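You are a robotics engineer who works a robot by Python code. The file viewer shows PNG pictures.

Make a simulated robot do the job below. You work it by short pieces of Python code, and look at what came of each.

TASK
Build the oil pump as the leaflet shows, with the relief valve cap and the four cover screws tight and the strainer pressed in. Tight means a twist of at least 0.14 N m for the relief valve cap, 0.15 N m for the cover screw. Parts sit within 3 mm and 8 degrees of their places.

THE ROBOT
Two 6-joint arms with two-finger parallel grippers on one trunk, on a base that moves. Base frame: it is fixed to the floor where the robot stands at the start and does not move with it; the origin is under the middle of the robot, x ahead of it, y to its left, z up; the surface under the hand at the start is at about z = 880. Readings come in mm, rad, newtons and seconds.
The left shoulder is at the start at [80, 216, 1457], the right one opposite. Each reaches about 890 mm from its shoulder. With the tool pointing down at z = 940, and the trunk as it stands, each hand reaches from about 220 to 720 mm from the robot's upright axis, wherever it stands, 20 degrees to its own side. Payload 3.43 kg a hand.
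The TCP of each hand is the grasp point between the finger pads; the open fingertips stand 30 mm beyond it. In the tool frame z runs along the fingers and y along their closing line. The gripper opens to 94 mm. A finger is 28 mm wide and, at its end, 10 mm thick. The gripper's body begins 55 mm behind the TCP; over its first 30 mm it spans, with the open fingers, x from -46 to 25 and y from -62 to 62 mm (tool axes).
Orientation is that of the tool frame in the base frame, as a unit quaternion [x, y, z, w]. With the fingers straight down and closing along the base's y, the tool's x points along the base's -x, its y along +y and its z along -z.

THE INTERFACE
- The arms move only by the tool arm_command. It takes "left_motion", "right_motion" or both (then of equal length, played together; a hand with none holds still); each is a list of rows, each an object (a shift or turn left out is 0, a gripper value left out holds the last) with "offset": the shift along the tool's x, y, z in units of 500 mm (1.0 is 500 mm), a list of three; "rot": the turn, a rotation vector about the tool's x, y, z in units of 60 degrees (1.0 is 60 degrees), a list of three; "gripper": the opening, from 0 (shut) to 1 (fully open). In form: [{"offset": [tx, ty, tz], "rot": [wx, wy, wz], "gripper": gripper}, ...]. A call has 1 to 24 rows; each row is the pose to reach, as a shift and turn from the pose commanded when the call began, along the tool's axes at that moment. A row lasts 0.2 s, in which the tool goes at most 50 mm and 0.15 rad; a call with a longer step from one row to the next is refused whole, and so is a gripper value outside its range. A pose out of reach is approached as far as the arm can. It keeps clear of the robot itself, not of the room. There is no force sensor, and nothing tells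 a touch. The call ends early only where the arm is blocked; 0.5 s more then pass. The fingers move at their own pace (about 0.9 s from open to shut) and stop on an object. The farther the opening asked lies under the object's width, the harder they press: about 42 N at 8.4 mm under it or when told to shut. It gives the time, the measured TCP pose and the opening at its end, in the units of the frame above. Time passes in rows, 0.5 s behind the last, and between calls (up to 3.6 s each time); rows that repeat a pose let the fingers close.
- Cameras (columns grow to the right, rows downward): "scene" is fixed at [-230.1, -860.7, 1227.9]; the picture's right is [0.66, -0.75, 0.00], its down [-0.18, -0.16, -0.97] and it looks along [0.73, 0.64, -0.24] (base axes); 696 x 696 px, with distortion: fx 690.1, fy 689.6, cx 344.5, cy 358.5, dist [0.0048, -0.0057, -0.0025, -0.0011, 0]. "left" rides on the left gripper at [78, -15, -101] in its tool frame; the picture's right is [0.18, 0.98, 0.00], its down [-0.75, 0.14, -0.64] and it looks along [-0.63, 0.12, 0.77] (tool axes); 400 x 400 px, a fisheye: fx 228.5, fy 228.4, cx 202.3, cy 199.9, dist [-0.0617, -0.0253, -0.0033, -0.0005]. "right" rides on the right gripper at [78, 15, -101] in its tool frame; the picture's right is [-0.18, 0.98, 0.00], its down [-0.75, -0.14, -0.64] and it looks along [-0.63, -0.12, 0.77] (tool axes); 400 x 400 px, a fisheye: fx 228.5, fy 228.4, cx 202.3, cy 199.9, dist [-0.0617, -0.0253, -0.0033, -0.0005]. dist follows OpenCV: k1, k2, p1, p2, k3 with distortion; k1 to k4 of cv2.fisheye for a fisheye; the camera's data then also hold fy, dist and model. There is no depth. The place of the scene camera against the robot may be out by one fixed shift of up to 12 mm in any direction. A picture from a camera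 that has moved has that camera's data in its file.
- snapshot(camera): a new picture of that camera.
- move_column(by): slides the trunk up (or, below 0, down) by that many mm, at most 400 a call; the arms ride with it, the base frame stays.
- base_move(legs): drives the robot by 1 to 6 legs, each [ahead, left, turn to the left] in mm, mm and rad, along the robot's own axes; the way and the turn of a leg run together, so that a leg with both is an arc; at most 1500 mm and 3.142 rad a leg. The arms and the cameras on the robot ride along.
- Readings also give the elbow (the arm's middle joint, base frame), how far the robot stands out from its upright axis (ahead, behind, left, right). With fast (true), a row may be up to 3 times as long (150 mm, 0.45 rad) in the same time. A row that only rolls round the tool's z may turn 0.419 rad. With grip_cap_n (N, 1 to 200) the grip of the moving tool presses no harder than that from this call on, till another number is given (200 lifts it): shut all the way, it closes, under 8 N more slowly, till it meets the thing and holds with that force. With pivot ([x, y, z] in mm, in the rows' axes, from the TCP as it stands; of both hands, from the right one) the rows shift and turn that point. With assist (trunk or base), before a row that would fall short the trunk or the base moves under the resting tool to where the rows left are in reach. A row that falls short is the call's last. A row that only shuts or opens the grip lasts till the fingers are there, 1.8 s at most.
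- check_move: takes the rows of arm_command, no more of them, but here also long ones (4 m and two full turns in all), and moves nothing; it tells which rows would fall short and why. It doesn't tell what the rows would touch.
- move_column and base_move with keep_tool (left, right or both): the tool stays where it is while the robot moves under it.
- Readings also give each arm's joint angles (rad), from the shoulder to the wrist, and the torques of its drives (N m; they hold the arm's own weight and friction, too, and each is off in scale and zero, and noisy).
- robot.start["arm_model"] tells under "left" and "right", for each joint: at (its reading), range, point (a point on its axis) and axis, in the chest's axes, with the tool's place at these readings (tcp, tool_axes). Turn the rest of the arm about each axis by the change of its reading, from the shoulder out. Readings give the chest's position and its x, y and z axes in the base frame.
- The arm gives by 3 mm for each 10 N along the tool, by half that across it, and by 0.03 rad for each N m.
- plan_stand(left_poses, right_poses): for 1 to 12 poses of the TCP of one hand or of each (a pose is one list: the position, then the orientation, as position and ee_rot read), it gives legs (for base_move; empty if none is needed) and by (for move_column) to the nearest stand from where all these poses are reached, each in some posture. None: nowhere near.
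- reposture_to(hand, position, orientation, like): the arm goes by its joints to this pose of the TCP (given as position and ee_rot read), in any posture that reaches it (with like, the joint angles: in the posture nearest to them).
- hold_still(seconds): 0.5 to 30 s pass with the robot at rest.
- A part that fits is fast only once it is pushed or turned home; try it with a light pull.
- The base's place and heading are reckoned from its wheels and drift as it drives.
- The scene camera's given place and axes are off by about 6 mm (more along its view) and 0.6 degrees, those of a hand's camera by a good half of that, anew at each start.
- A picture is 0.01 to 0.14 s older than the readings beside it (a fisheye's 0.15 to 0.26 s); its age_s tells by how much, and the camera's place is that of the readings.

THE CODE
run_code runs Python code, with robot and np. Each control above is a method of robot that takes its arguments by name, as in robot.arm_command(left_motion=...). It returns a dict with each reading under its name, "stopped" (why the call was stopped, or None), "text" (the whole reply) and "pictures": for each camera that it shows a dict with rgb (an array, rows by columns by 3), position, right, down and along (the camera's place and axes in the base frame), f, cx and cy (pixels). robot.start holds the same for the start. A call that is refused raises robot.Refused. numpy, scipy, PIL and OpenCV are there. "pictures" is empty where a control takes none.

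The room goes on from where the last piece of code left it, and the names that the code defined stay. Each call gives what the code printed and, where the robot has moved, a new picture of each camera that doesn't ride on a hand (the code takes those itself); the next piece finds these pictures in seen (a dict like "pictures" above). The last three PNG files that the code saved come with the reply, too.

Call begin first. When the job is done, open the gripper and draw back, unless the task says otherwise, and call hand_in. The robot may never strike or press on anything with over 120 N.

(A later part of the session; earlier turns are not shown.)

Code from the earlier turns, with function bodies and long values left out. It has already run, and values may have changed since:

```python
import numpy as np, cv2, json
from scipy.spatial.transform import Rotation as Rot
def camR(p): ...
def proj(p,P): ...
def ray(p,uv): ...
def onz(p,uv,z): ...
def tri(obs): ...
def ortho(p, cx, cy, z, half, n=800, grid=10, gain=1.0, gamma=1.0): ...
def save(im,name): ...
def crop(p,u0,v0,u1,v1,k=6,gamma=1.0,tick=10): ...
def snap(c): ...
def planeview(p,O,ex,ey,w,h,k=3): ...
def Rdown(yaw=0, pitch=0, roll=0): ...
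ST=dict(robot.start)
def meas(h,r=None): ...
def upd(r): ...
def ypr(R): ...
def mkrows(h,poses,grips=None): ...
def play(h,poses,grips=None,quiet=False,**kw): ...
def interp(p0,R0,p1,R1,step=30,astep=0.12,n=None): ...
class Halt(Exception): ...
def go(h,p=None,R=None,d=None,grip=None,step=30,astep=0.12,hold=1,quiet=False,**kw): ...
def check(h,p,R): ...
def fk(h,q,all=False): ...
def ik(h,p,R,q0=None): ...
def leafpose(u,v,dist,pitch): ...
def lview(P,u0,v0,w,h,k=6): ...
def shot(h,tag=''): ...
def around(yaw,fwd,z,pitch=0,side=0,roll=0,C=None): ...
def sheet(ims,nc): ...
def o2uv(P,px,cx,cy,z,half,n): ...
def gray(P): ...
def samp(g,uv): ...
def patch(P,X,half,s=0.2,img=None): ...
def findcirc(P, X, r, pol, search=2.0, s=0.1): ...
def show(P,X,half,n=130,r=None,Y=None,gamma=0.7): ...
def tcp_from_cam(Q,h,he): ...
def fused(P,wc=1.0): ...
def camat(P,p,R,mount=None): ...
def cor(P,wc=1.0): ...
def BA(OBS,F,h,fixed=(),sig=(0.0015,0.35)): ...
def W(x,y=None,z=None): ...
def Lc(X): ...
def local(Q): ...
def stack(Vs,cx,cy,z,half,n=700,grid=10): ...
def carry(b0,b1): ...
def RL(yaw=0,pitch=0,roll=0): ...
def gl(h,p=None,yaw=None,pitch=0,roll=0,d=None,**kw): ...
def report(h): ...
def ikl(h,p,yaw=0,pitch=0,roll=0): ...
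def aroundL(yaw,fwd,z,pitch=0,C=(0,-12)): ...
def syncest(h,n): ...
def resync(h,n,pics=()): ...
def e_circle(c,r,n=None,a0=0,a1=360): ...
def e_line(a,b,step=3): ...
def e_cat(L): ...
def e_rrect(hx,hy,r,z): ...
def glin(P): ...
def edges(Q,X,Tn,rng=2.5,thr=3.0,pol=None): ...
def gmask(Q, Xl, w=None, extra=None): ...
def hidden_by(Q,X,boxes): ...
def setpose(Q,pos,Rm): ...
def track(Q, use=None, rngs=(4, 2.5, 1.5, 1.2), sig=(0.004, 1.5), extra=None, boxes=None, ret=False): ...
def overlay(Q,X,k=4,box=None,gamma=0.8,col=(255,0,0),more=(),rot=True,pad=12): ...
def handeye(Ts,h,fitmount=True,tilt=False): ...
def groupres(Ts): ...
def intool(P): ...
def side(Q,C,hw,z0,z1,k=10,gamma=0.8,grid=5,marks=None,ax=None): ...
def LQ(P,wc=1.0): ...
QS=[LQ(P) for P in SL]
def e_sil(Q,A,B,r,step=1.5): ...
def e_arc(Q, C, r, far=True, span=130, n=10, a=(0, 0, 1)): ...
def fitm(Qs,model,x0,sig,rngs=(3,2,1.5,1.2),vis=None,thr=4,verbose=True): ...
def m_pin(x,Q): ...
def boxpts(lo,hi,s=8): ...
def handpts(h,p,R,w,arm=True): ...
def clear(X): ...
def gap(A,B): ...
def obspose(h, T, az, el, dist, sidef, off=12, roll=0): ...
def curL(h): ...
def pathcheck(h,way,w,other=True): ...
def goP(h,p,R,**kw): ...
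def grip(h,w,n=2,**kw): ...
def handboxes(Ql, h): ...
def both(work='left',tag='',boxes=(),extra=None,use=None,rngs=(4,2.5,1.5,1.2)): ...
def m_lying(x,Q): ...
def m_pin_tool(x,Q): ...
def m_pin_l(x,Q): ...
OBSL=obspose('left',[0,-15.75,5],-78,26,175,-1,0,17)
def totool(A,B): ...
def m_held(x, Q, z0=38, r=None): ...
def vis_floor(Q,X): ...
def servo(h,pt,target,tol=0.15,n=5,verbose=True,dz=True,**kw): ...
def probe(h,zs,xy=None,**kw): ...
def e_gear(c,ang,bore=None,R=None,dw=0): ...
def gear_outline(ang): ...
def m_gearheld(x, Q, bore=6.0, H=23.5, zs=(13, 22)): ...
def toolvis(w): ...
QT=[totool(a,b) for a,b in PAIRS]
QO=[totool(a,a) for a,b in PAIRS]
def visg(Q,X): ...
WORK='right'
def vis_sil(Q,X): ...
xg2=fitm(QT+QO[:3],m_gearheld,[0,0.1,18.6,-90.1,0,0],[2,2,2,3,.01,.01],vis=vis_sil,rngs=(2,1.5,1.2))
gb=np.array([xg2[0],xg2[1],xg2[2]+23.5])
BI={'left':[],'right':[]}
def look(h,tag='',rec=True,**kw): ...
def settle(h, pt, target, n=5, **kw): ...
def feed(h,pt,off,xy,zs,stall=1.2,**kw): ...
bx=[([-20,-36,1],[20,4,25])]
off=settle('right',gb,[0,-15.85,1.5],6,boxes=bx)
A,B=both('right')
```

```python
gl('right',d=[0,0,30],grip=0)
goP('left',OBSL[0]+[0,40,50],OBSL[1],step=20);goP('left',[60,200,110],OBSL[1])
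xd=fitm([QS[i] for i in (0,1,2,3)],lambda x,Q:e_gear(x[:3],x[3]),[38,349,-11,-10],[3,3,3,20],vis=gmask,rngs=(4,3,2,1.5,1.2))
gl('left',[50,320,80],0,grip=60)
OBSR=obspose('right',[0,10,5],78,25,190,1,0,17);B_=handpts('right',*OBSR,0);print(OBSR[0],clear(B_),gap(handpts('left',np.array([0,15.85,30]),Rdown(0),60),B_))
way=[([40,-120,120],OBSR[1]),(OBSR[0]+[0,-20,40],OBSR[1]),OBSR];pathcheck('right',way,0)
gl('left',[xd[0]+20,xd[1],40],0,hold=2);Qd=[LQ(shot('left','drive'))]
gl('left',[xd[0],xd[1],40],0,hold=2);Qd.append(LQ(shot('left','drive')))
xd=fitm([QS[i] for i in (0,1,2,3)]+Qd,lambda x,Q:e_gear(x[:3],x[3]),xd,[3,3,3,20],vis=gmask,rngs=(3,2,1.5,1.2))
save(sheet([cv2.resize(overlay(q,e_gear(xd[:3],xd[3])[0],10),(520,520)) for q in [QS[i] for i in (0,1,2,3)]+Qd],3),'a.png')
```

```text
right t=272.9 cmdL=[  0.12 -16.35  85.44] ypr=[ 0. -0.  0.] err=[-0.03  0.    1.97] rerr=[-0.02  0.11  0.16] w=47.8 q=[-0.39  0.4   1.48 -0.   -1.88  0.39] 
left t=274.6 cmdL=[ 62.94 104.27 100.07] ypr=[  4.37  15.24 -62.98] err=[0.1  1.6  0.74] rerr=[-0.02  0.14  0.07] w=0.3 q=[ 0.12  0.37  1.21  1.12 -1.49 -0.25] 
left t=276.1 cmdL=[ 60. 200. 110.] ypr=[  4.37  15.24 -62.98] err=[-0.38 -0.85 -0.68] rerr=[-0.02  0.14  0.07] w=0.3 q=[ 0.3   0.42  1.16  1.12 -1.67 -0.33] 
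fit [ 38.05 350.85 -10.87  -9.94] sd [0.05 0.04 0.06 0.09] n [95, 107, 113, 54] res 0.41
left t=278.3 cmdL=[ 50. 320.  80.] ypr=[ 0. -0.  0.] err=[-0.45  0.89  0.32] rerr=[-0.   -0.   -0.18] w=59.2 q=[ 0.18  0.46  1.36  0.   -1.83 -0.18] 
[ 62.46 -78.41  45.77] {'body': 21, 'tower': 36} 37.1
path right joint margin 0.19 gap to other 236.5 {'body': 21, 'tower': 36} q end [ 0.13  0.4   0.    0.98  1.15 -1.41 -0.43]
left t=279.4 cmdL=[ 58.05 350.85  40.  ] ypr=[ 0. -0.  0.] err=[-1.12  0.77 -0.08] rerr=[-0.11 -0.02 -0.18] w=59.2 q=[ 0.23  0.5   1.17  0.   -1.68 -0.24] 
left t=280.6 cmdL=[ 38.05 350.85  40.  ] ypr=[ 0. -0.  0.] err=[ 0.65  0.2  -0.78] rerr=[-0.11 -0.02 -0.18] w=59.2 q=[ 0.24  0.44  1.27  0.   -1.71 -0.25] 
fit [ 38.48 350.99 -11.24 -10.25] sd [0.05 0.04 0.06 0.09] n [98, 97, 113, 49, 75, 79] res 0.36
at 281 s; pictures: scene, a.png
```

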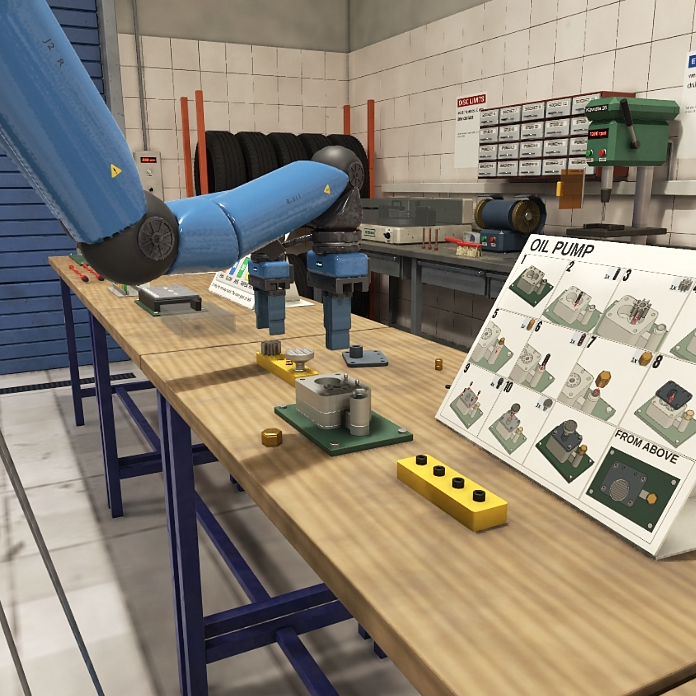

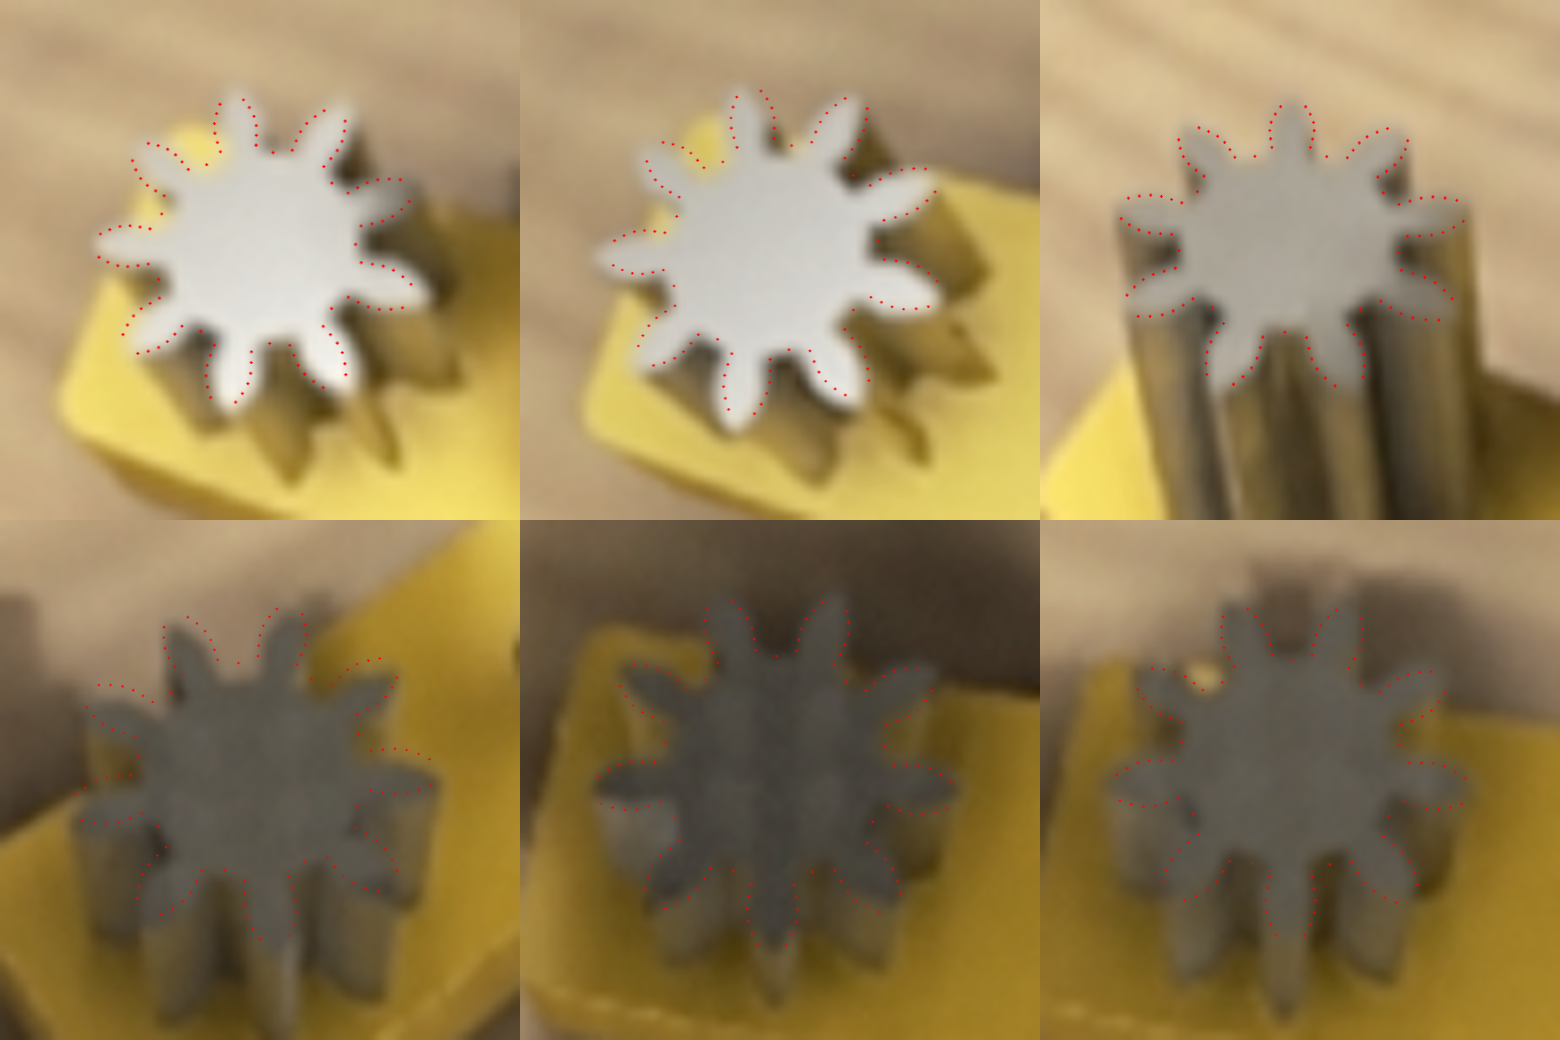

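```python
for p,R in way: goP('right',p,R,grip=0,step=20,quiet=True)
report('right')
gl('left',[38.6,350.6,20],-0.25,grip=52,step=10,quiet=True);gl('left',[38.6,350.6,7.4],step=5,hold=2)
Qt=intool(shot('left','drive pre'))
xt=fitm([Qt],lambda x,Q:e_gear(x[:3],x[3]),[0,0.45,18.5,-90],[2,2,.3,5],vis=gmask,rngs=(2.5,1.5,1.2))
if abs(xt[1]-0.45)>0.5: gl('left',d=[0,xt[1]-0.45,0],hold=2)
grip('left',0,4,grip_cap_n=18)
gl('left',d=[0,0,30],step=5,hold=2)
Qt=intool(shot('left','drive held'))
xt=fitm([Qt],lambda x,Q:e_gear(x[:3],x[3]),[0,0.45,18.5,-90],[2,2,.3,5],vis=gmask,rngs=(2.5,1.5,1.2))
assert ST['left_width']>35
gl('left',[38.6,350,92],step=12);gl('left',[0,15.4,92],0,step=14);gl('left',[0,15.4,78],step=7,hold=2)
WORK='left';bx=[([-20,-4,36],[20,36,60]),([-7,9,12],[7,23,40])]
A,B=both('left','drive',boxes=bx)
save(sheet([side(t,(0,15.85),28,-10,60,14) for t in (A,B)],2),'b.png')
```

```text
right t=285.2 cmdL=[ 62.46 -78.41  45.77] ypr=[-4.64 15.37 64.01] err=[-0.72 -0.75  0.55] rerr=[-0.05 -0.22 -0.01] w=0.0 q=[ 0.12  0.4   0.98  1.15 -1.41 -0.43] 
left t=287.2 cmdL=[ 38.6 350.6   7.4] ypr=[-0.25 -0.    0.  ] err=[-0.16  1.32  1.02] rerr=[-0.13  0.09  0.07] w=53.6 q=[ 0.24  0.45  1.16  0.   -1.61 -0.25] 
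fit [ -0.21   0.9   19.05 -89.96] sd [0.44 0.08 0.64 0.14] n [101] res 0.19
left t=289.4 cmdL=[ 38.6 350.6   7.4] ypr=[-0.25 -0.    0.  ] err=[-0.3   1.15  0.92] rerr=[0.22 0.05 0.07] w=37.0 q=[ 0.24  0.45  1.16 -0.   -1.61 -0.24] 
left t=291.1 cmdL=[ 38.6 350.6  37.4] ypr=[-0.25 -0.    0.  ] err=[-0.55  0.72  0.22] rerr=[0.22 0.05 0.07] w=37.0 q=[ 0.24  0.44  1.26 -0.   -1.7  -0.24] 
fit [ -1.12   0.24  20.61 -89.77] sd [0.4  0.07 0.57 0.12] n [97] res 0.19
left t=292.5 cmdL=[ 38.6 350.   92. ] ypr=[-0.25 -0.    0.  ] err=[ 0.19 -0.43 -1.58] rerr=[0.22 0.05 0.07] w=37.0 q=[ 0.24  0.46  1.41 -0.01 -1.87 -0.24] 
left t=298.5 cmdL=[-0.  15.4 92. ] ypr=[ 0. -0.  0.] err=[ 0.42  0.77 -1.28] rerr=[-0.09 -0.14 -0.07] w=37.0 q=[-0.44  0.44  1.44  0.   -1.87  0.44] 
left t=299.3 cmdL=[ 0.  15.4 78. ] ypr=[ 0. -0.  0.] err=[ 0.1  -0.02  0.32] rerr=[-0.09 -0.14 -0.07] w=37.0 q=[-0.44  0.43  1.41  0.   -1.84  0.44] 
work tcp [ 0.04 16.14 77.95] [-0.05 -0.06 -0.15] (219, 0.13) vs cmd [ 0.04  0.74 -0.05] | obs [-0.4  -2.3   1.23] (264, 0.24)
at 299 s; pictures: scene, b.png
```

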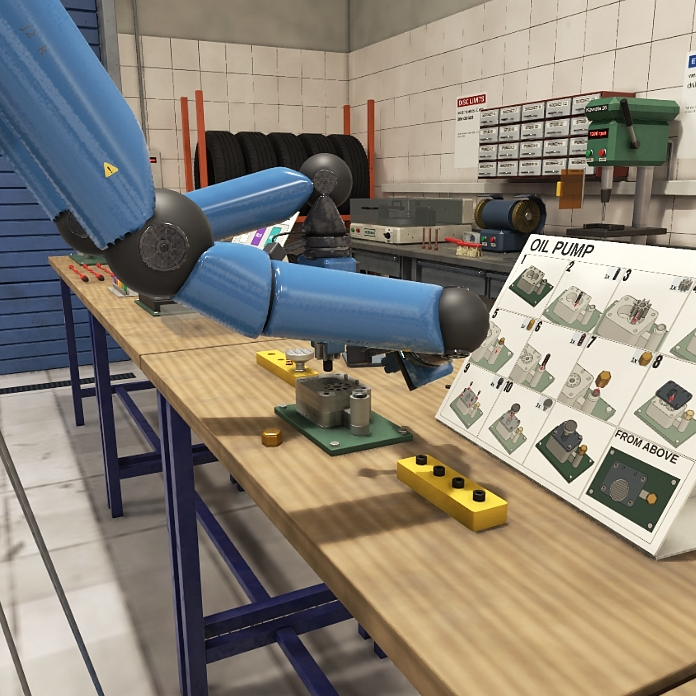

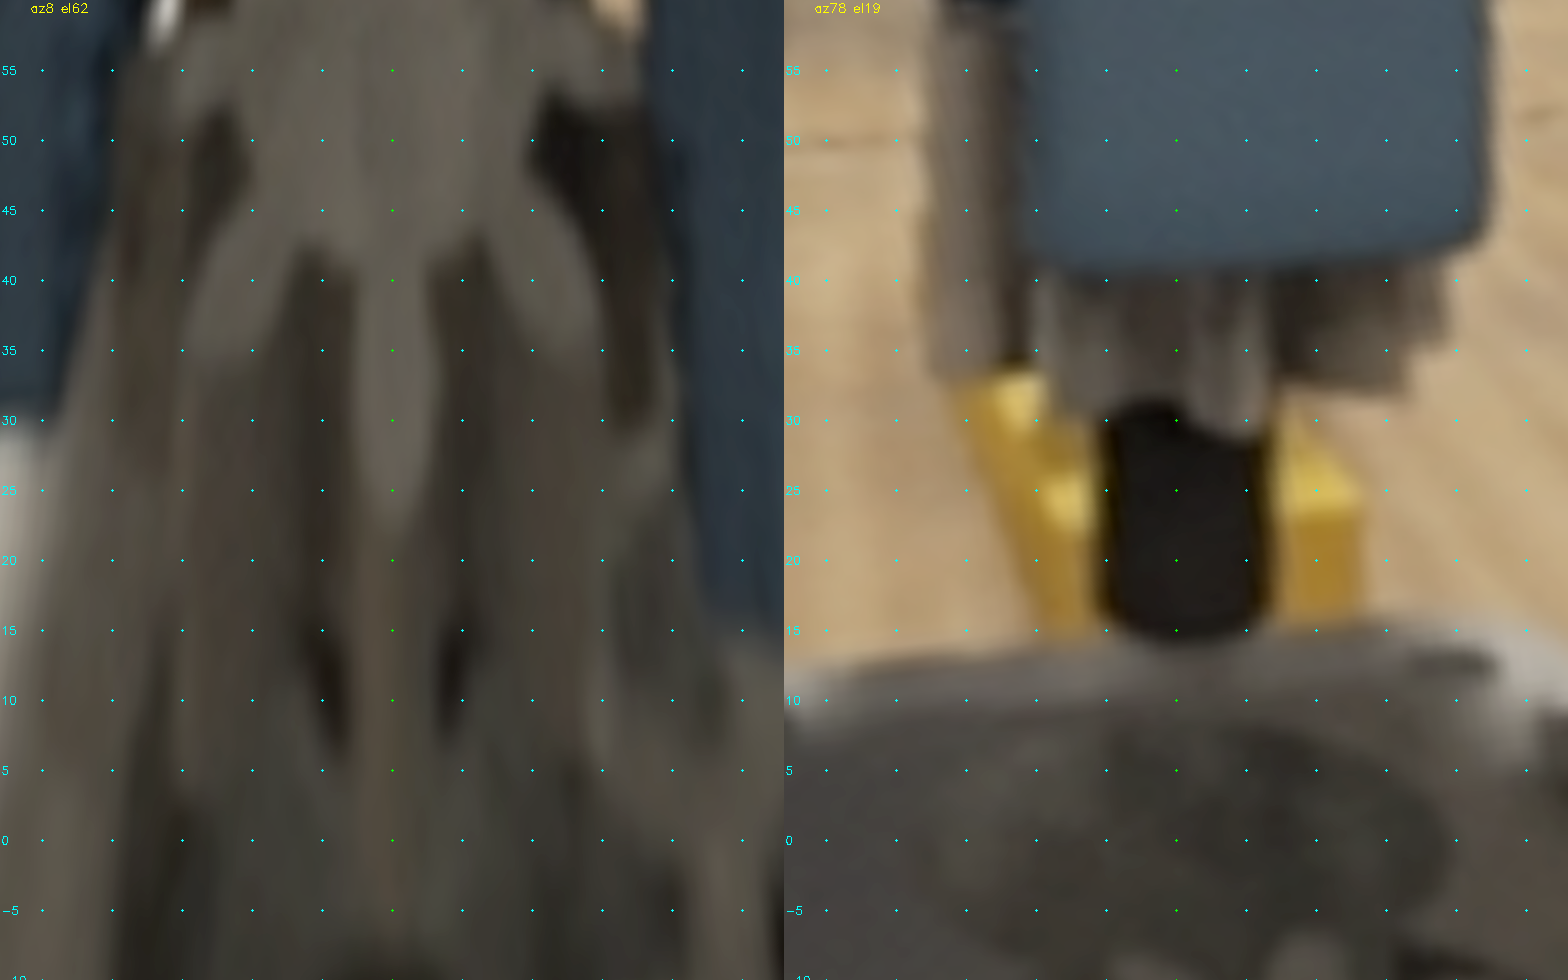

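```python
PAIRS=[(A,B)]
gl('left',[0,15.4,68],step=7,hold=2,quiet=True);PAIRS.append(both('left','drive',boxes=[([-20,-4,26],[20,36,50]),([-7,9,2],[7,23,30])]))
def m_drive(x,Q):
    c=np.array(x[:3]);R=Rot.from_rotvec(np.radians([x[4],x[5],0]))
    if Q['h']==WORK: return e_gear(c,x[3],None,R)
    a=R.apply([0,0,1.]);X,Tn=m_gearheld(x,Q)
    return e_cat([(X[-16:],Tn[-16:]),e_sil(Q,c+a*30,c+a*41,x[6],12),e_arc(Q,c+a*x[7],x[6]-0.7,False,100,6,a)])
QT=[totool(a,b) for a,b in PAIRS];QO=[totool(a,a) for a,b in PAIRS]
xdh=fitm(QT+QO,m_drive,[-0.6,0.3,19.7,-89.8,0,0,6.5,43],[2,2,2,3,.15,.15,.5,2],vis=toolvis(37),rngs=(2,1.5,1.2))
save(sheet([cv2.resize(overlay(q,m_drive(xdh,q)[0][toolvis(37)(q,m_drive(xdh,q)[0])],10),(520,520)) for q in QT+QO],4),'a.png')
gb=xdh[:3]+Rot.from_rotvec(np.radians([xdh[4],xdh[5],0])).apply([0,0,23.5])
bx=[([-20,-4,1],[20,36,25])]
gl('left',[-0.5,15.4,gb[2]+6],step=5,hold=2)
off=settle('left',gb,[0,15.85,2],6,boxes=bx)
```

```text
work tcp [ 0.11 16.4  68.02] [-0.06 -0.02 -0.13] (211, 0.22) vs cmd [0.11 1.   0.02] | obs [-0.43 -2.23  1.3 ] (258, 0.25)
fit [ -0.79   0.19  20.07 -89.71   0.22   0.33   6.54  41.67] sd [0.08 0.03 0.12 0.09 0.2  0.14 0.04 0.14] n [42, 40, 113, 111] res 0.19
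left t=301.5 cmdL=[-0.5  15.4  49.57] ypr=[ 0. -0.  0.] err=[0.21 0.14 0.05] rerr=[-0.09 -0.14 -0.07] w=37.0 q=[-0.44  0.42  1.33  0.   -1.75  0.44] 
 at [-0.04 16.26  6.16] [-0.07 -0.1  -0.16] (183, 0.21)
 at [ 0.31 15.06  2.03] [-0.06 -0.09 -0.18] (179, 0.14)
 at [ 0.26 15.12  2.11] [-0.06 -0.05 -0.2 ] (178, 0.14)
 at [-0.28 15.58  2.17] [-0.06 -0.05 -0.22] (177, 0.12)
 at [ 0.51 16.52  2.37] [-0.08 -0.11 -0.22] (179, 0.12)
 at [-0.57 15.91  1.53] [-0.04 -0.09 -0.16] (179, 0.12)
 offset [  0.64   0.3  -43.48] sd [0.32 0.43 0.2 ]
at 306 s; pictures: scene
```

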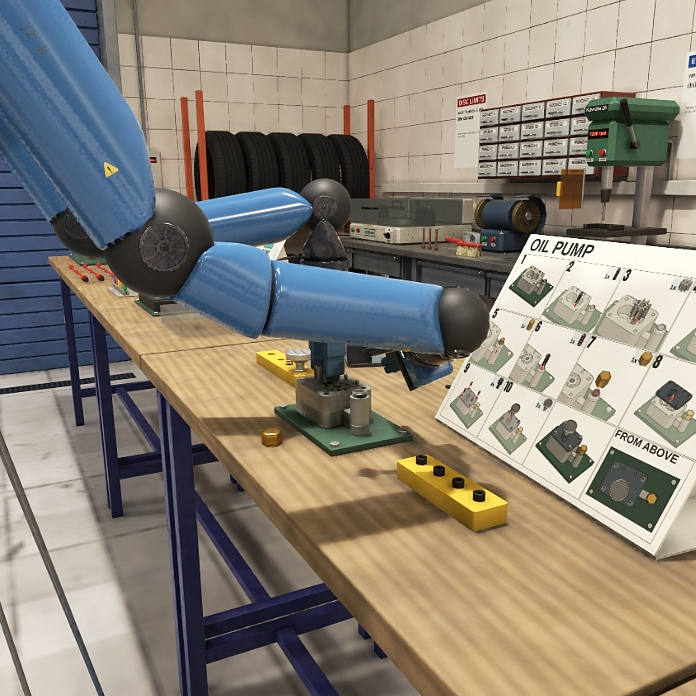

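```python
ok,A=feed('left',gb,off,[0,15.9],[0.5,-0.5,-1.5,-3,-4.5,-6,-7.5,-9,-10.5,-12],boxes=bx)
B=look('right',boxes=handboxes(None,'left')+bx)
save(np.hstack([ortho(A,0,5,10,40,750,10,gamma=0.6),side(B,(0,15.85),30,-30,30,12.5,gamma=0.6)]),'a.png')
```

```text
aim 0.5 at [-0.01 15.8   0.77] [-0.06 -0.12 -0.17] (180, 0.16) 37.0 [18.36  5.53 -0.01 -0.07]
 aim -0.5 at [-0.21 16.12 -0.17] [-0.05 -0.1  -0.2 ] (176, 0.15) 37.0 [18.34  5.94 -0.01 -0.14]
 aim -1.5 at [-0.35 16.3  -1.36] [-0.07 -0.16 -0.21] (177, 0.13) 37.0 [17.91  5.9  -0.1  -0.07]
 aim -3.0 at [ 0.08 16.33 -3.29] [-0.08 -0.11 -0.21] (176, 0.14) 37.0 [17.9   5.5  -0.08 -0.12]
 aim -4.5 at [ 0.28 16.33 -4.24] [-0.08 -0.08 -0.23] (179, 0.18) 37.0 [17.96  5.73 -0.12 -0.09]
 aim -6.0 at [ 0.33 15.3  -6.1 ] [-0.09 -0.07 -0.23] (177, 0.14) 37.0 [17.85  6.12 -0.05 -0.09]
 aim -7.5 at [ 0.04 15.73 -7.82] [-0.09 -0.12 -0.2 ] (175, 0.13) 37.0 [17.13  5.5  -0.06 -0.03]
 aim -9.0 at [ 0.14 15.76 -8.67] [-0.07 -0.13 -0.19] (177, 0.14) 37.0 [18.48  5.49  0.01 -0.05]
 aim -10.5 at [ -0.21  15.97 -10.26] [-0.1  -0.05 -0.22] (176, 0.14) 37.0 [18.65  5.88 -0.04 -0.11]
 aim -12.0 at [  0.17  15.91 -11.72] [-0.08 -0.1  -0.16] (176, 0.13) 37.0 [18.93  5.57  0.   -0.07]
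at 313 s; pictures: scene, a.png
```

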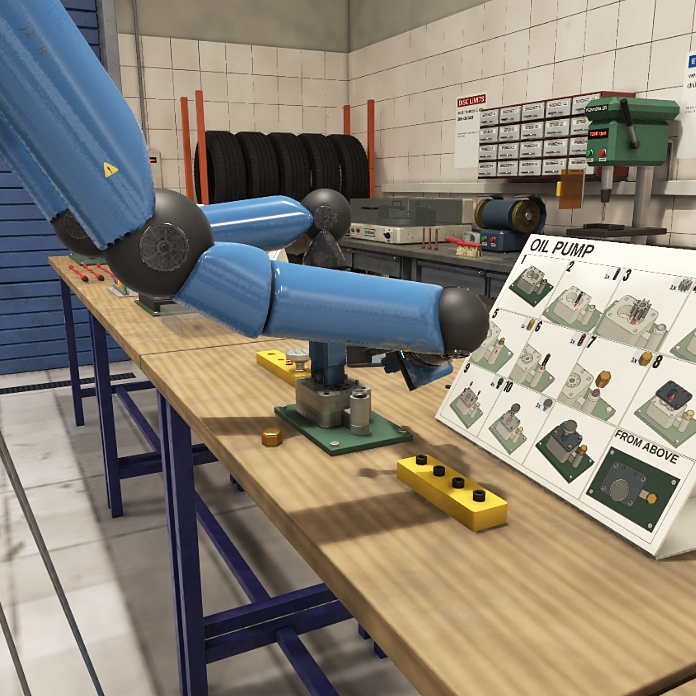

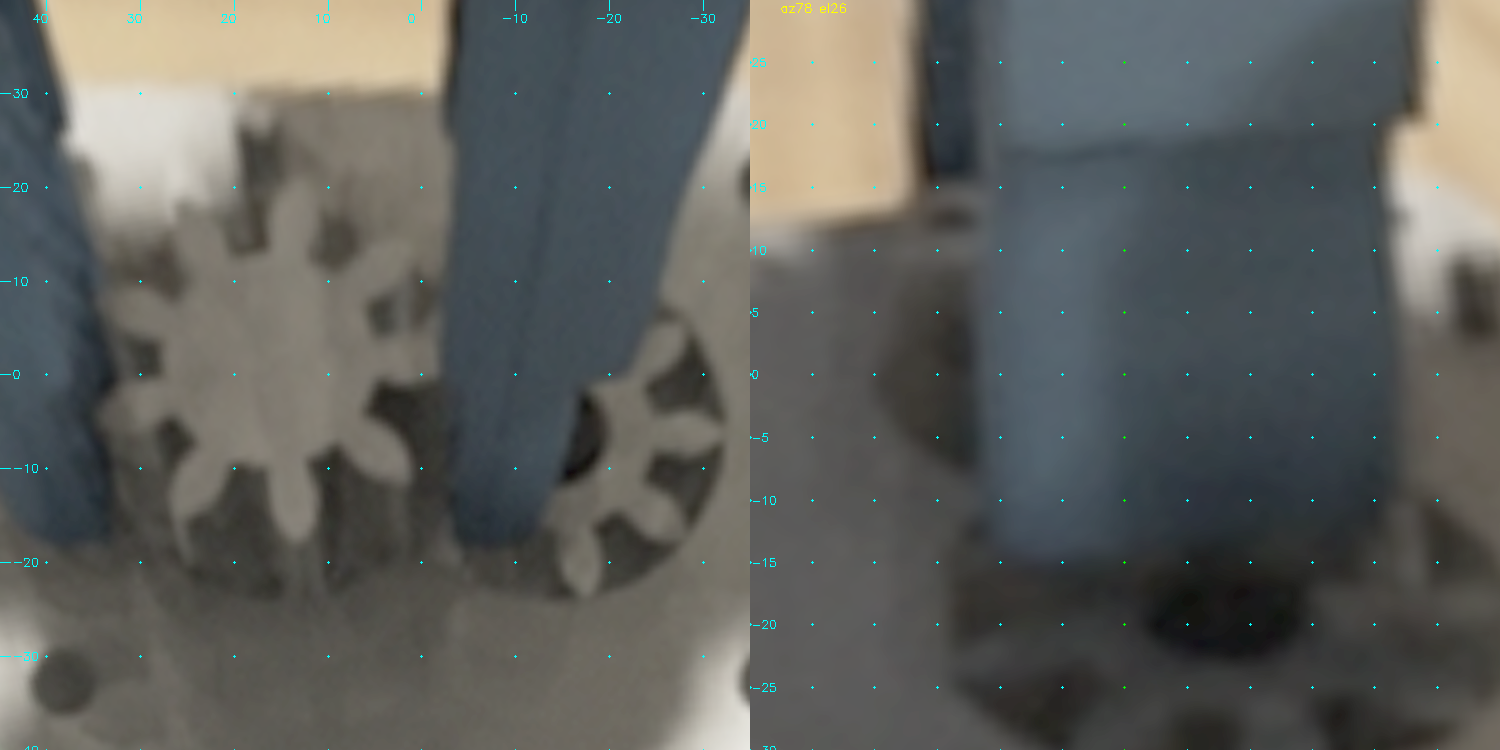

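```python
grip('left',44,3)
gl('left',d=[0,0,25],step=8,hold=2,grip=70);gl('left',[15,0,62],hold=2,grip=94)
A,B=both('left')
xi=fitm([A,B],lambda x,Q:e_gear(x[:3],x[3],6.0),[0,-15.85,-0.5,-90],[1,1,2,8],vis=gmask,rngs=(2,1.5,1.2))
xi=fitm([A,B],lambda x,Q:e_gear(x[:3],x[3]),[0,15.85,-0.5,-90],[1,1,2,8],vis=gmask,rngs=(2,1.5,1.2))
save(np.hstack([ortho(A,0,0,-0.5,45,750,10,gamma=0.6),side(B,(0,0),30,-30,30,12.5,gamma=0.7)]),'a.png')
plan=[([130,230,70],0,10),([170,280,40],-15,20),([230,200,50],0,35),([240,170,40],20,45),([240,210,40],-30,45)]
for a in plan: print(a,ikl('left',*a),clear(handpts('left',np.array(a[0],float),Rdown(*a[1:]),94)))
```

```text
left t=314.7 cmdL=[-0.64 15.6  31.48] ypr=[ 0. -0.  0.] err=[-0.65 -0.27  0.04] rerr=[-0.11 -0.02 -0.07] w=43.7 q=[-0.44  0.42  1.28  0.   -1.7   0.44] 
left t=316.2 cmdL=[-0.64 15.6  56.48] ypr=[ 0. -0.  0.] err=[-0.68  0.05  0.44] rerr=[-0.16  0.2   0.04] w=70.0 q=[-0.44  0.42  1.35  0.   -1.77  0.44] 
left t=317.2 cmdL=[15. -0. 62.] ypr=[ 0. -0.  0.] err=[-1.38  1.45  0.52] rerr=[-0.16  0.2   0.04] w=94.0 q=[-0.45  0.49  1.27  0.   -1.76  0.45] 
work tcp [14.52  0.1  62.25] [-0.04 -0.1  -0.04] (307, 0.25) vs cmd [-0.48  0.1   0.25] | obs [-0.11 -2.66  0.98] (242, 0.25)
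fit [  0.08 -16.28  -0.32 -89.91] sd [0.03 0.03 0.03 0.09] n [147, 147] res 0.15
fit [ -0.23  15.76  -0.34 -90.36] sd [0.04 0.06 0.05 0.11] n [115, 113] res 0.13
([130, 230, 70], 0, 10) (array([-0.  ,  0.58,  1.12, -0.  , -1.53, -0.  ]), np.float64(0.0), np.float64(0.48)) {}
([170, 280, 40], -15, 20) (array([ 0.12,  0.64,  0.9 ,  0.14, -1.21, -0.41]), np.float64(0.0), np.float64(0.79)) {}
([230, 200, 50], 0, 35) (array([-0.05,  0.68,  0.77, -0.04, -0.84,  0.07]), np.float64(0.0), np.float64(0.74)) {}
([240, 170, 40], 20, 45) (array([-0.2 ,  0.76,  0.52, -0.63, -0.67,  0.92]), np.float64(0.0), np.float64(0.49)) {}
([240, 210, 40], -30, 45) (array([ 0.09,  0.78,  0.48,  0.69, -0.7 , -1.03]), np.float64(0.0), np.float64(0.44)) {}
at 317 s; pictures: scene, a.png
```

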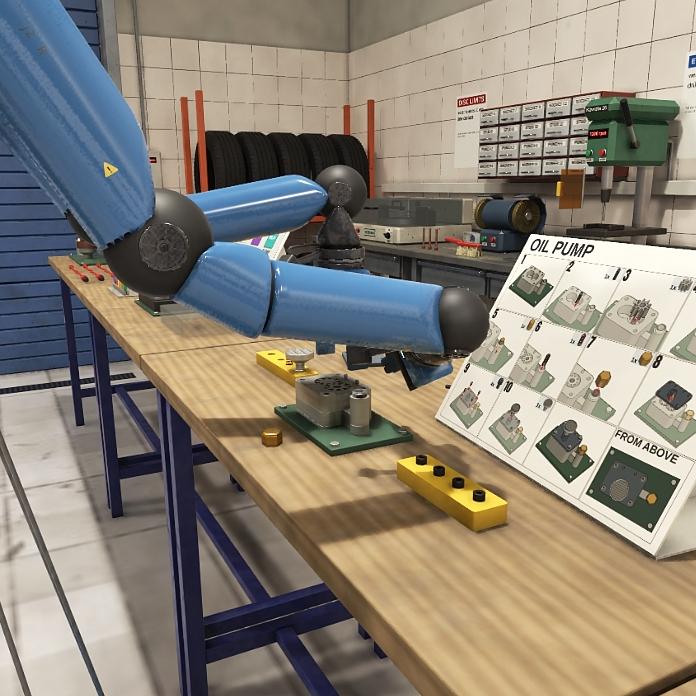

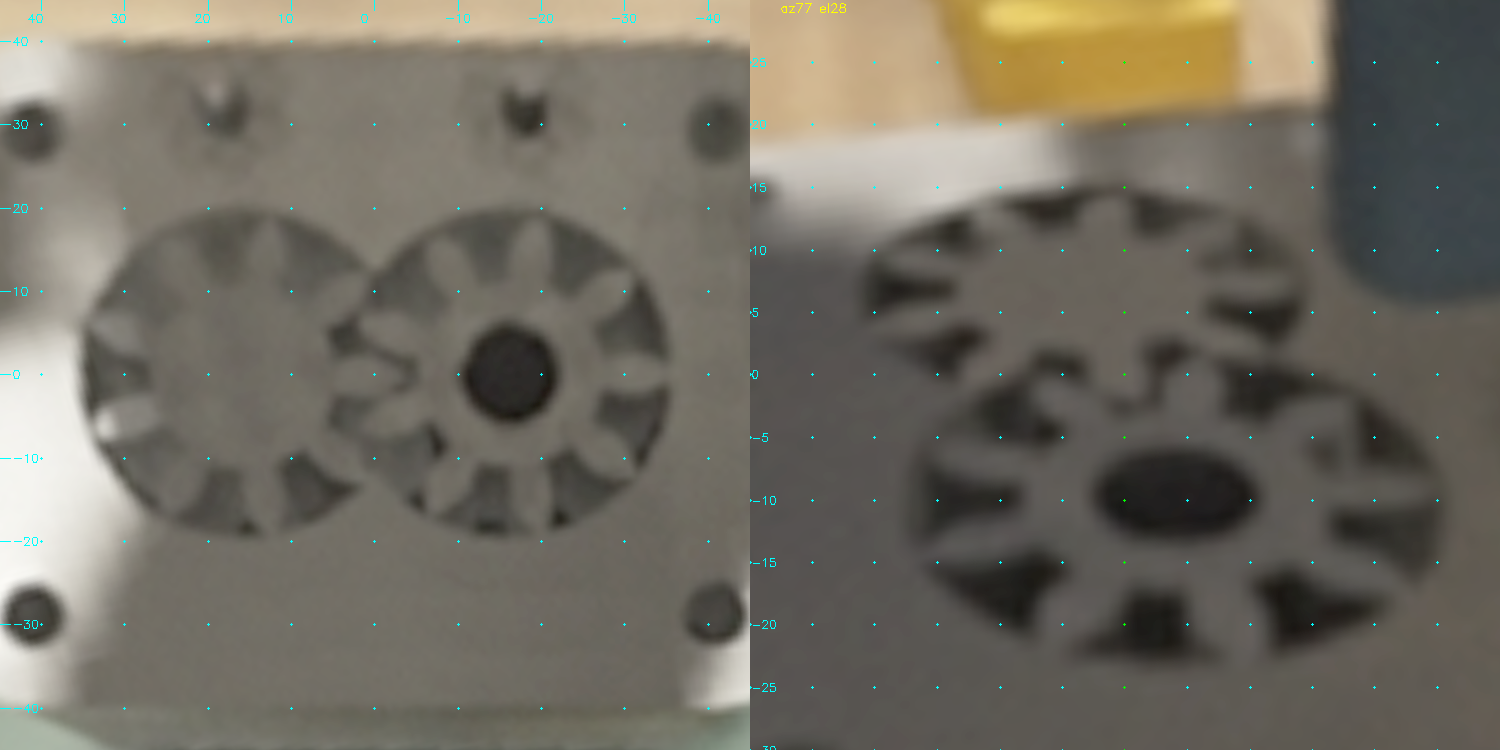

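```python
goP('right',OBSR[0]+[-10,-50,60],OBSR[1],step=20,quiet=True);gl('right',[-30,-260,75],0)
gl('left',[30,100,85],0,quiet=True)
SC=[]
for a in plan:
    gl('left',*a,hold=2);SC.append(shot('left','far'))
QC=[LQ(P) for P in SC]
save(sheet([cv2.resize(P['rgb'][:230][::-1,::-1],None,fx=2,fy=2,interpolation=cv2.INTER_CUBIC) for P in SC],2),'a.png')
save(sheet([ortho(q,240,220,-52,130,530,20) for q in QC],3),'b.png')
```

```text
right t=320.8 cmdL=[ -30. -260.   75.] ypr=[ 0. -0.  0.] err=[ 1.65 -2.32 -0.28] rerr=[-0.09 -0.14 -0.07] w=0.0 q=[ 0.14  0.23  1.71  0.   -1.93 -0.13] 
left t=324.1 cmdL=[130. 230.  70.] ypr=[-0. 10.  0.] err=[-0.86  0.4   0.12] rerr=[ 0.09  0.41 -0.15] w=94.0 q=[ 0.    0.58  1.13  0.   -1.54 -0.01] 
left t=325.3 cmdL=[170. 280.  40.] ypr=[-15.  20.   0.] err=[-1.64  0.29 -0.48] rerr=[ 0.   -0.19  0.44] w=94.0 q=[ 0.12  0.63  0.92  0.14 -1.22 -0.41] 
left t=326.5 cmdL=[230. 200.  50.] ypr=[-0. 35.  0.] err=[ 0.99  1.61 -0.18] rerr=[-0.16  0.17 -0.02] w=94.0 q=[-0.05  0.68  0.78 -0.04 -0.85  0.07] 
left t=327.7 cmdL=[240. 170.  40.] ypr=[20. 45. -0.] err=[ 0.04 -0.73 -0.38] rerr=[-0.12 -0.12  0.08] w=94.0 q=[-0.2   0.75  0.54 -0.62 -0.68  0.91] 
left t=329.8 cmdL=[240. 210.  40.] ypr=[-30.  45.  -0.] err=[0.62 1.67 0.82] rerr=[-0.01  0.1   0.29] w=94.0 q=[ 0.09  0.77  0.5   0.68 -0.71 -1.01]
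at 330 s; pictures: scene, a.png, b.png
```

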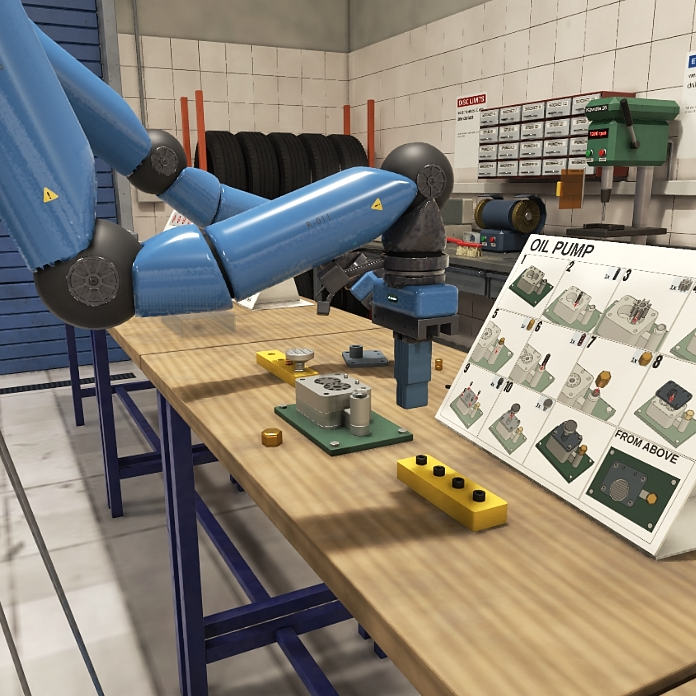

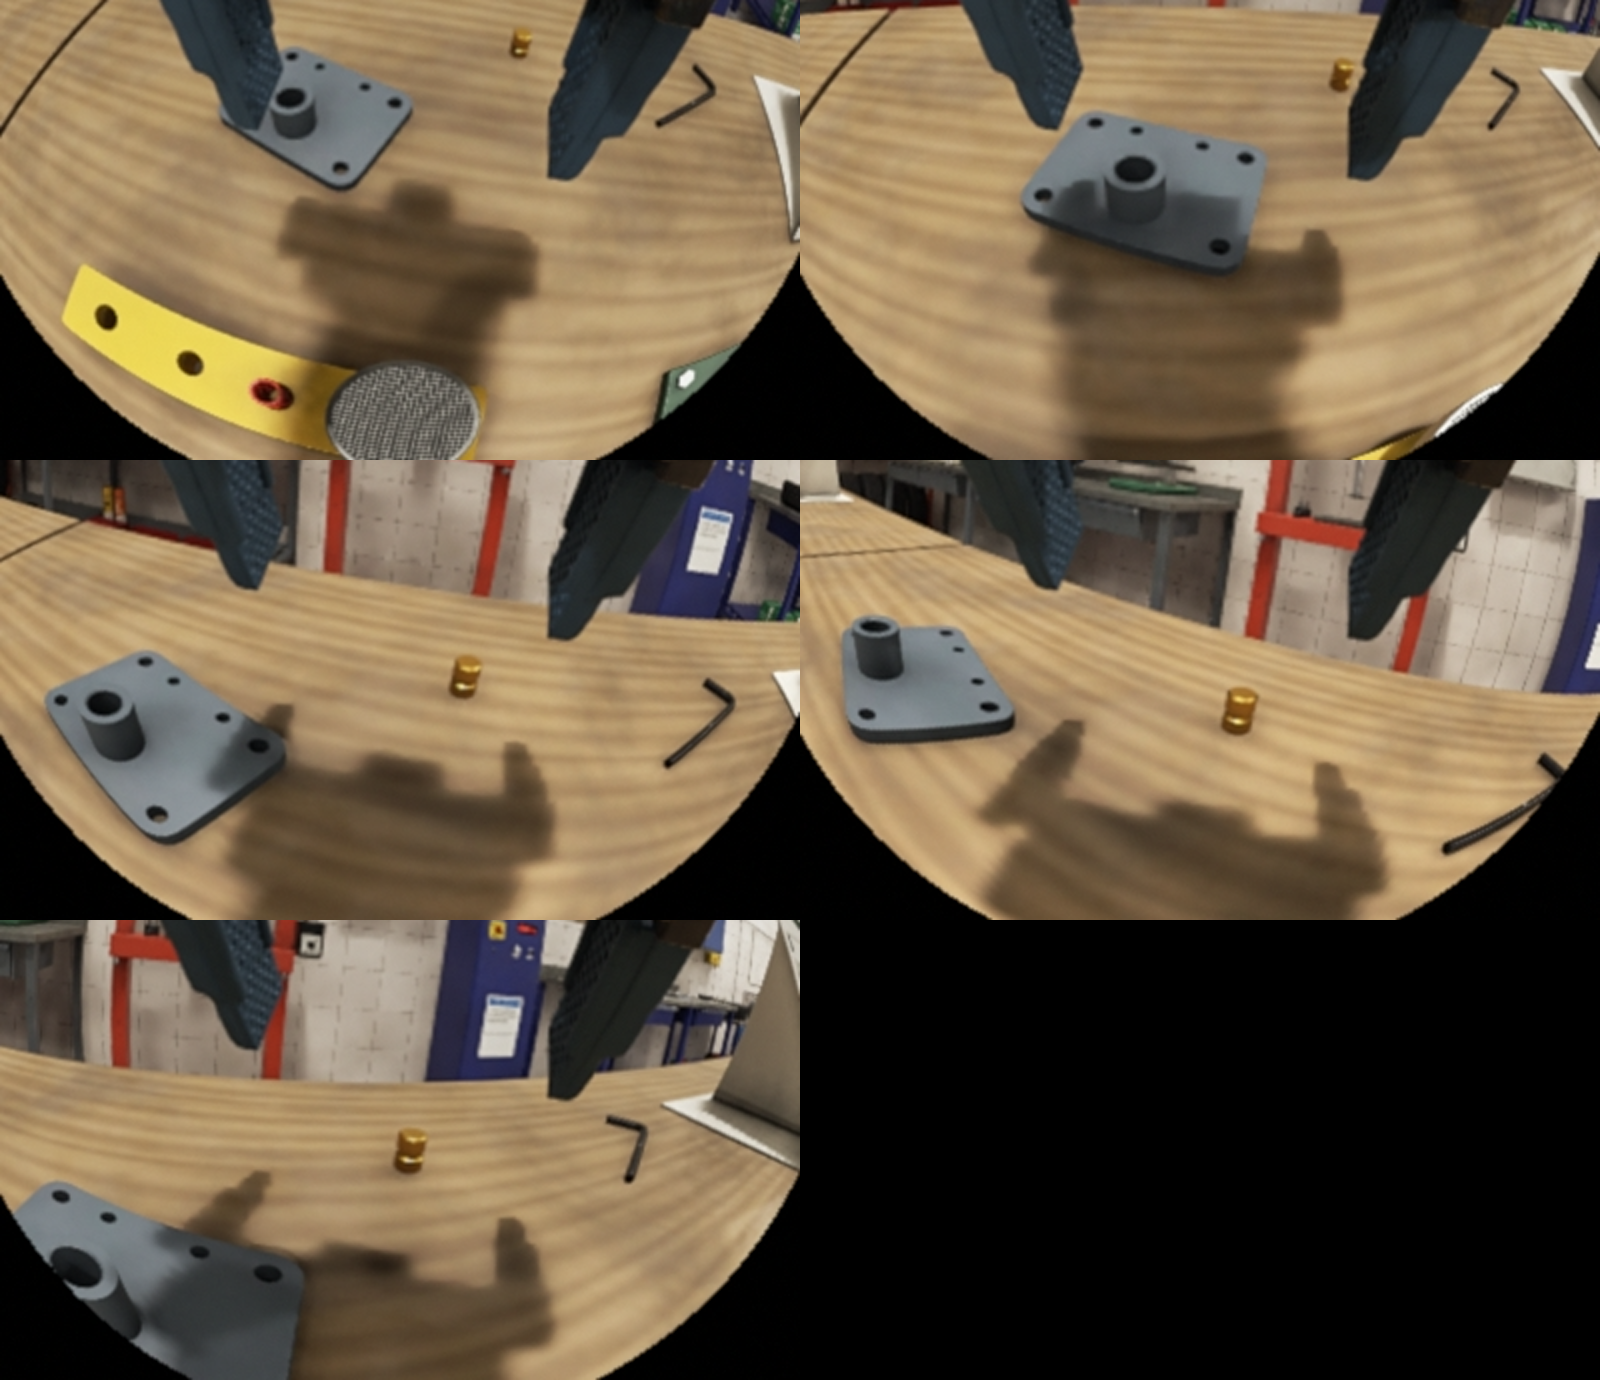

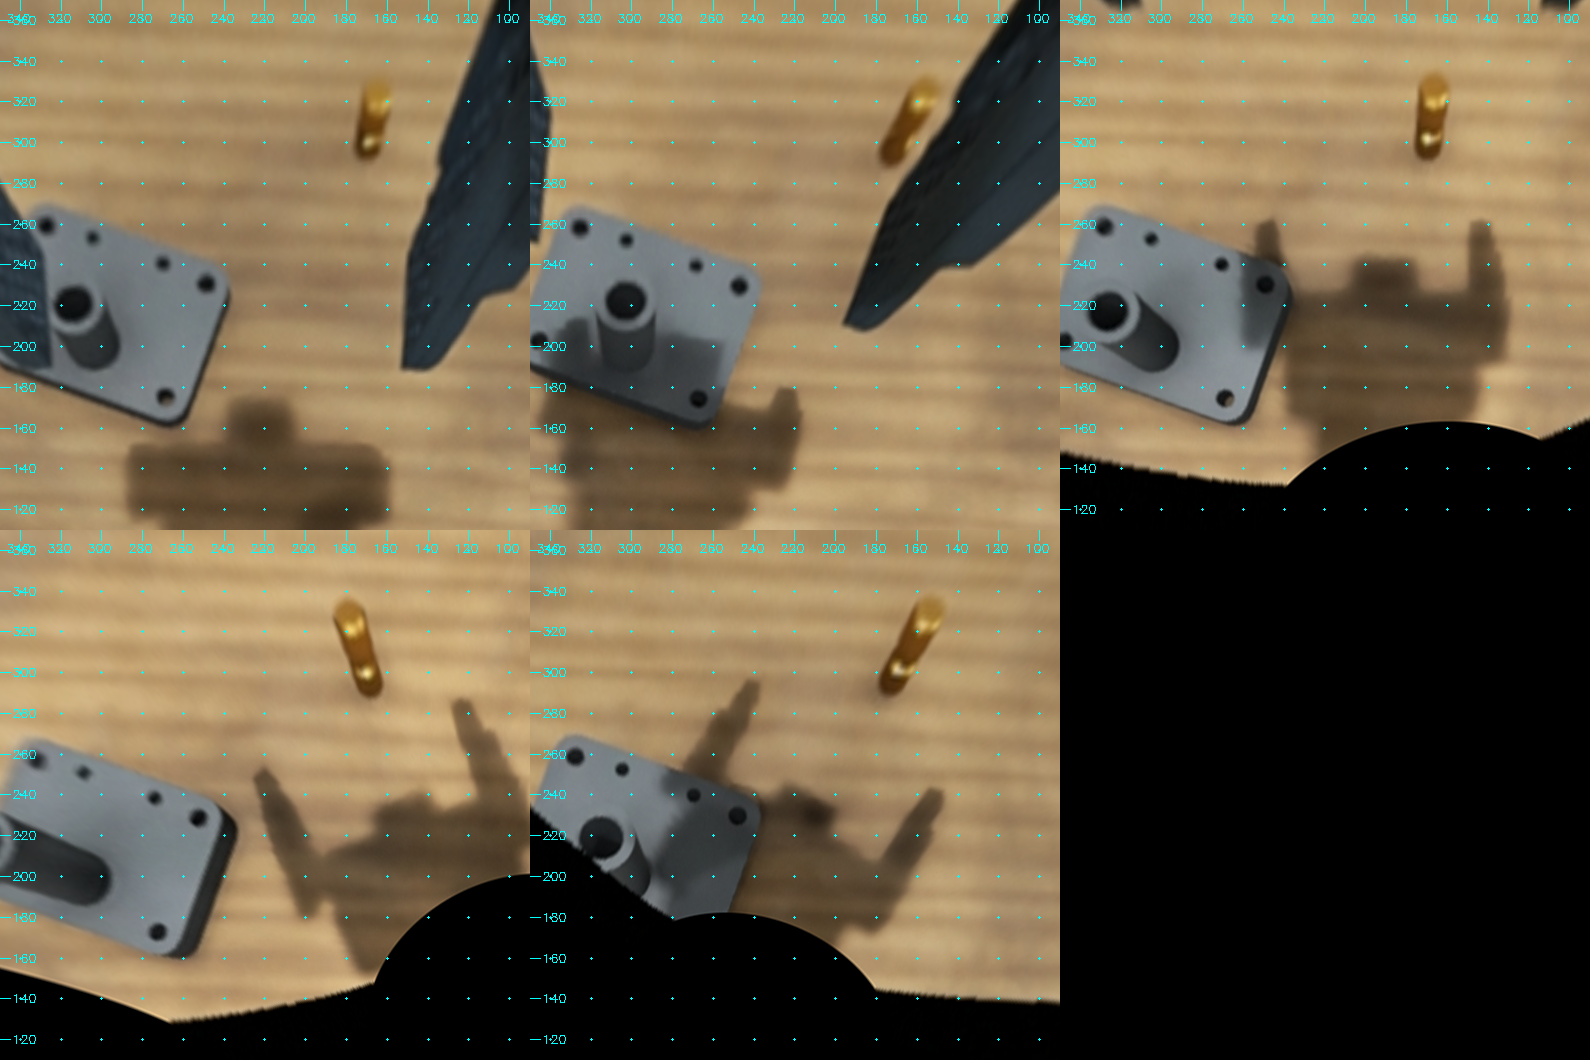

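```python
Sx=snap('scene');Sl=local(Sx)
for uv in [(180,430),(190,690),(107,400),(112,515),(75,425),(140,355),(450,695),(330,590),(200,610)]:
    r=ray(Sl,uv);o=Sl['position'];print(uv,[o+r*(x-o[0])/r[0] for x in (-140,)],'floor',o+r*(-938-o[2])/r[2],'top',o+r*(-58-o[2])/r[2])
print(Lc(ST['chest position']))
gl('left',[100,200,100],0,20,quiet=True)
for a in [([-60,200,90],0,0),([-110,150,60],-90,0),([-110,150,60],-160,0)]: print(ikl('left',*a))
gl('left',[-60,200,80],0,0,quiet=True);gl('left',[-100,150,60],-160,0)
P=shot('left');Qb=LQ(P)
save(cv2.resize(P['rgb'][::-1,::-1],None,fx=2.5,fy=2.5,interpolation=cv2.INTER_CUBIC),'a.png')
save(ortho(Qb,-400,0,-700,600,1000,100),'b.png')
```

```text
(180, 430) [array([-140.  ,  472.14, -194.51])] floor [ 273.06 2528.87 -938.  ] top [-215.84   94.52  -58.  ]
(190, 690) [array([-140.  ,  543.76, -871.99])] floor [-124.7  624.  -938. ] top [-328.64 -445.65  -58.  ]
(107, 400) [array([-140.  , 1820.04, -516.75])] floor [   0.59 3223.59 -938.  ] top [-293.11  291.52  -58.  ]
(112, 515) [array([ -140.  ,  2036.2 , -1102.12])] floor [-171.75 1693.77 -938.  ] top [-341.98 -142.29  -58.  ]
(75, 425) [array([ -140.  ,  4083.28, -1349.35])] floor [-207.57 2840.88 -938.  ] top [-352.14  183.    -58.  ]
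(140, 355) [array([-140.  ,  919.69, -137.03])] floor [ 364.86 4272.33 -938.  ] top [-189.81  588.91  -58.  ]
(450, 695) [array([-140.  , -494.87,  -93.59])] floor [ 452.46  328.14 -938.  ] top [-164.97 -529.55  -58.  ]
(330, 590) [array([-140.  , -268.71, -132.69])] floor [ 372.8   874.18 -938.  ] top [-187.56 -374.71  -58.  ]
(200, 610) [array([-140.  ,  383.32, -557.38])] floor [ -19.06  945.64 -938.  ] top [-298.68 -354.45  -58.  ]
[-534.6    13.05  548.32]
(array([-0.08,  0.15,  1.85, -0.  , -2.  ,  0.08]), np.float64(0.0), np.float64(0.01))
(array([-0.23,  0.02,  1.92, -0.  , -1.93, -1.34]), np.float64(0.0), np.float64(0.07))
(array([-0.23,  0.02,  1.92, -0.  , -1.93, -2.56]), np.float64(0.0), np.float64(0.07))
left t=337.8 cmdL=[-100.  150.   60.] ypr=[-160.   -0.    0.] err=[-0.7   0.21  0.12] rerr=[-0.08  0.21 -0.32] w=94.0 q=[-0.22  0.04  1.88  0.   -1.93 -2.58]
at 338 s; pictures: scene, a.png, b.png
```

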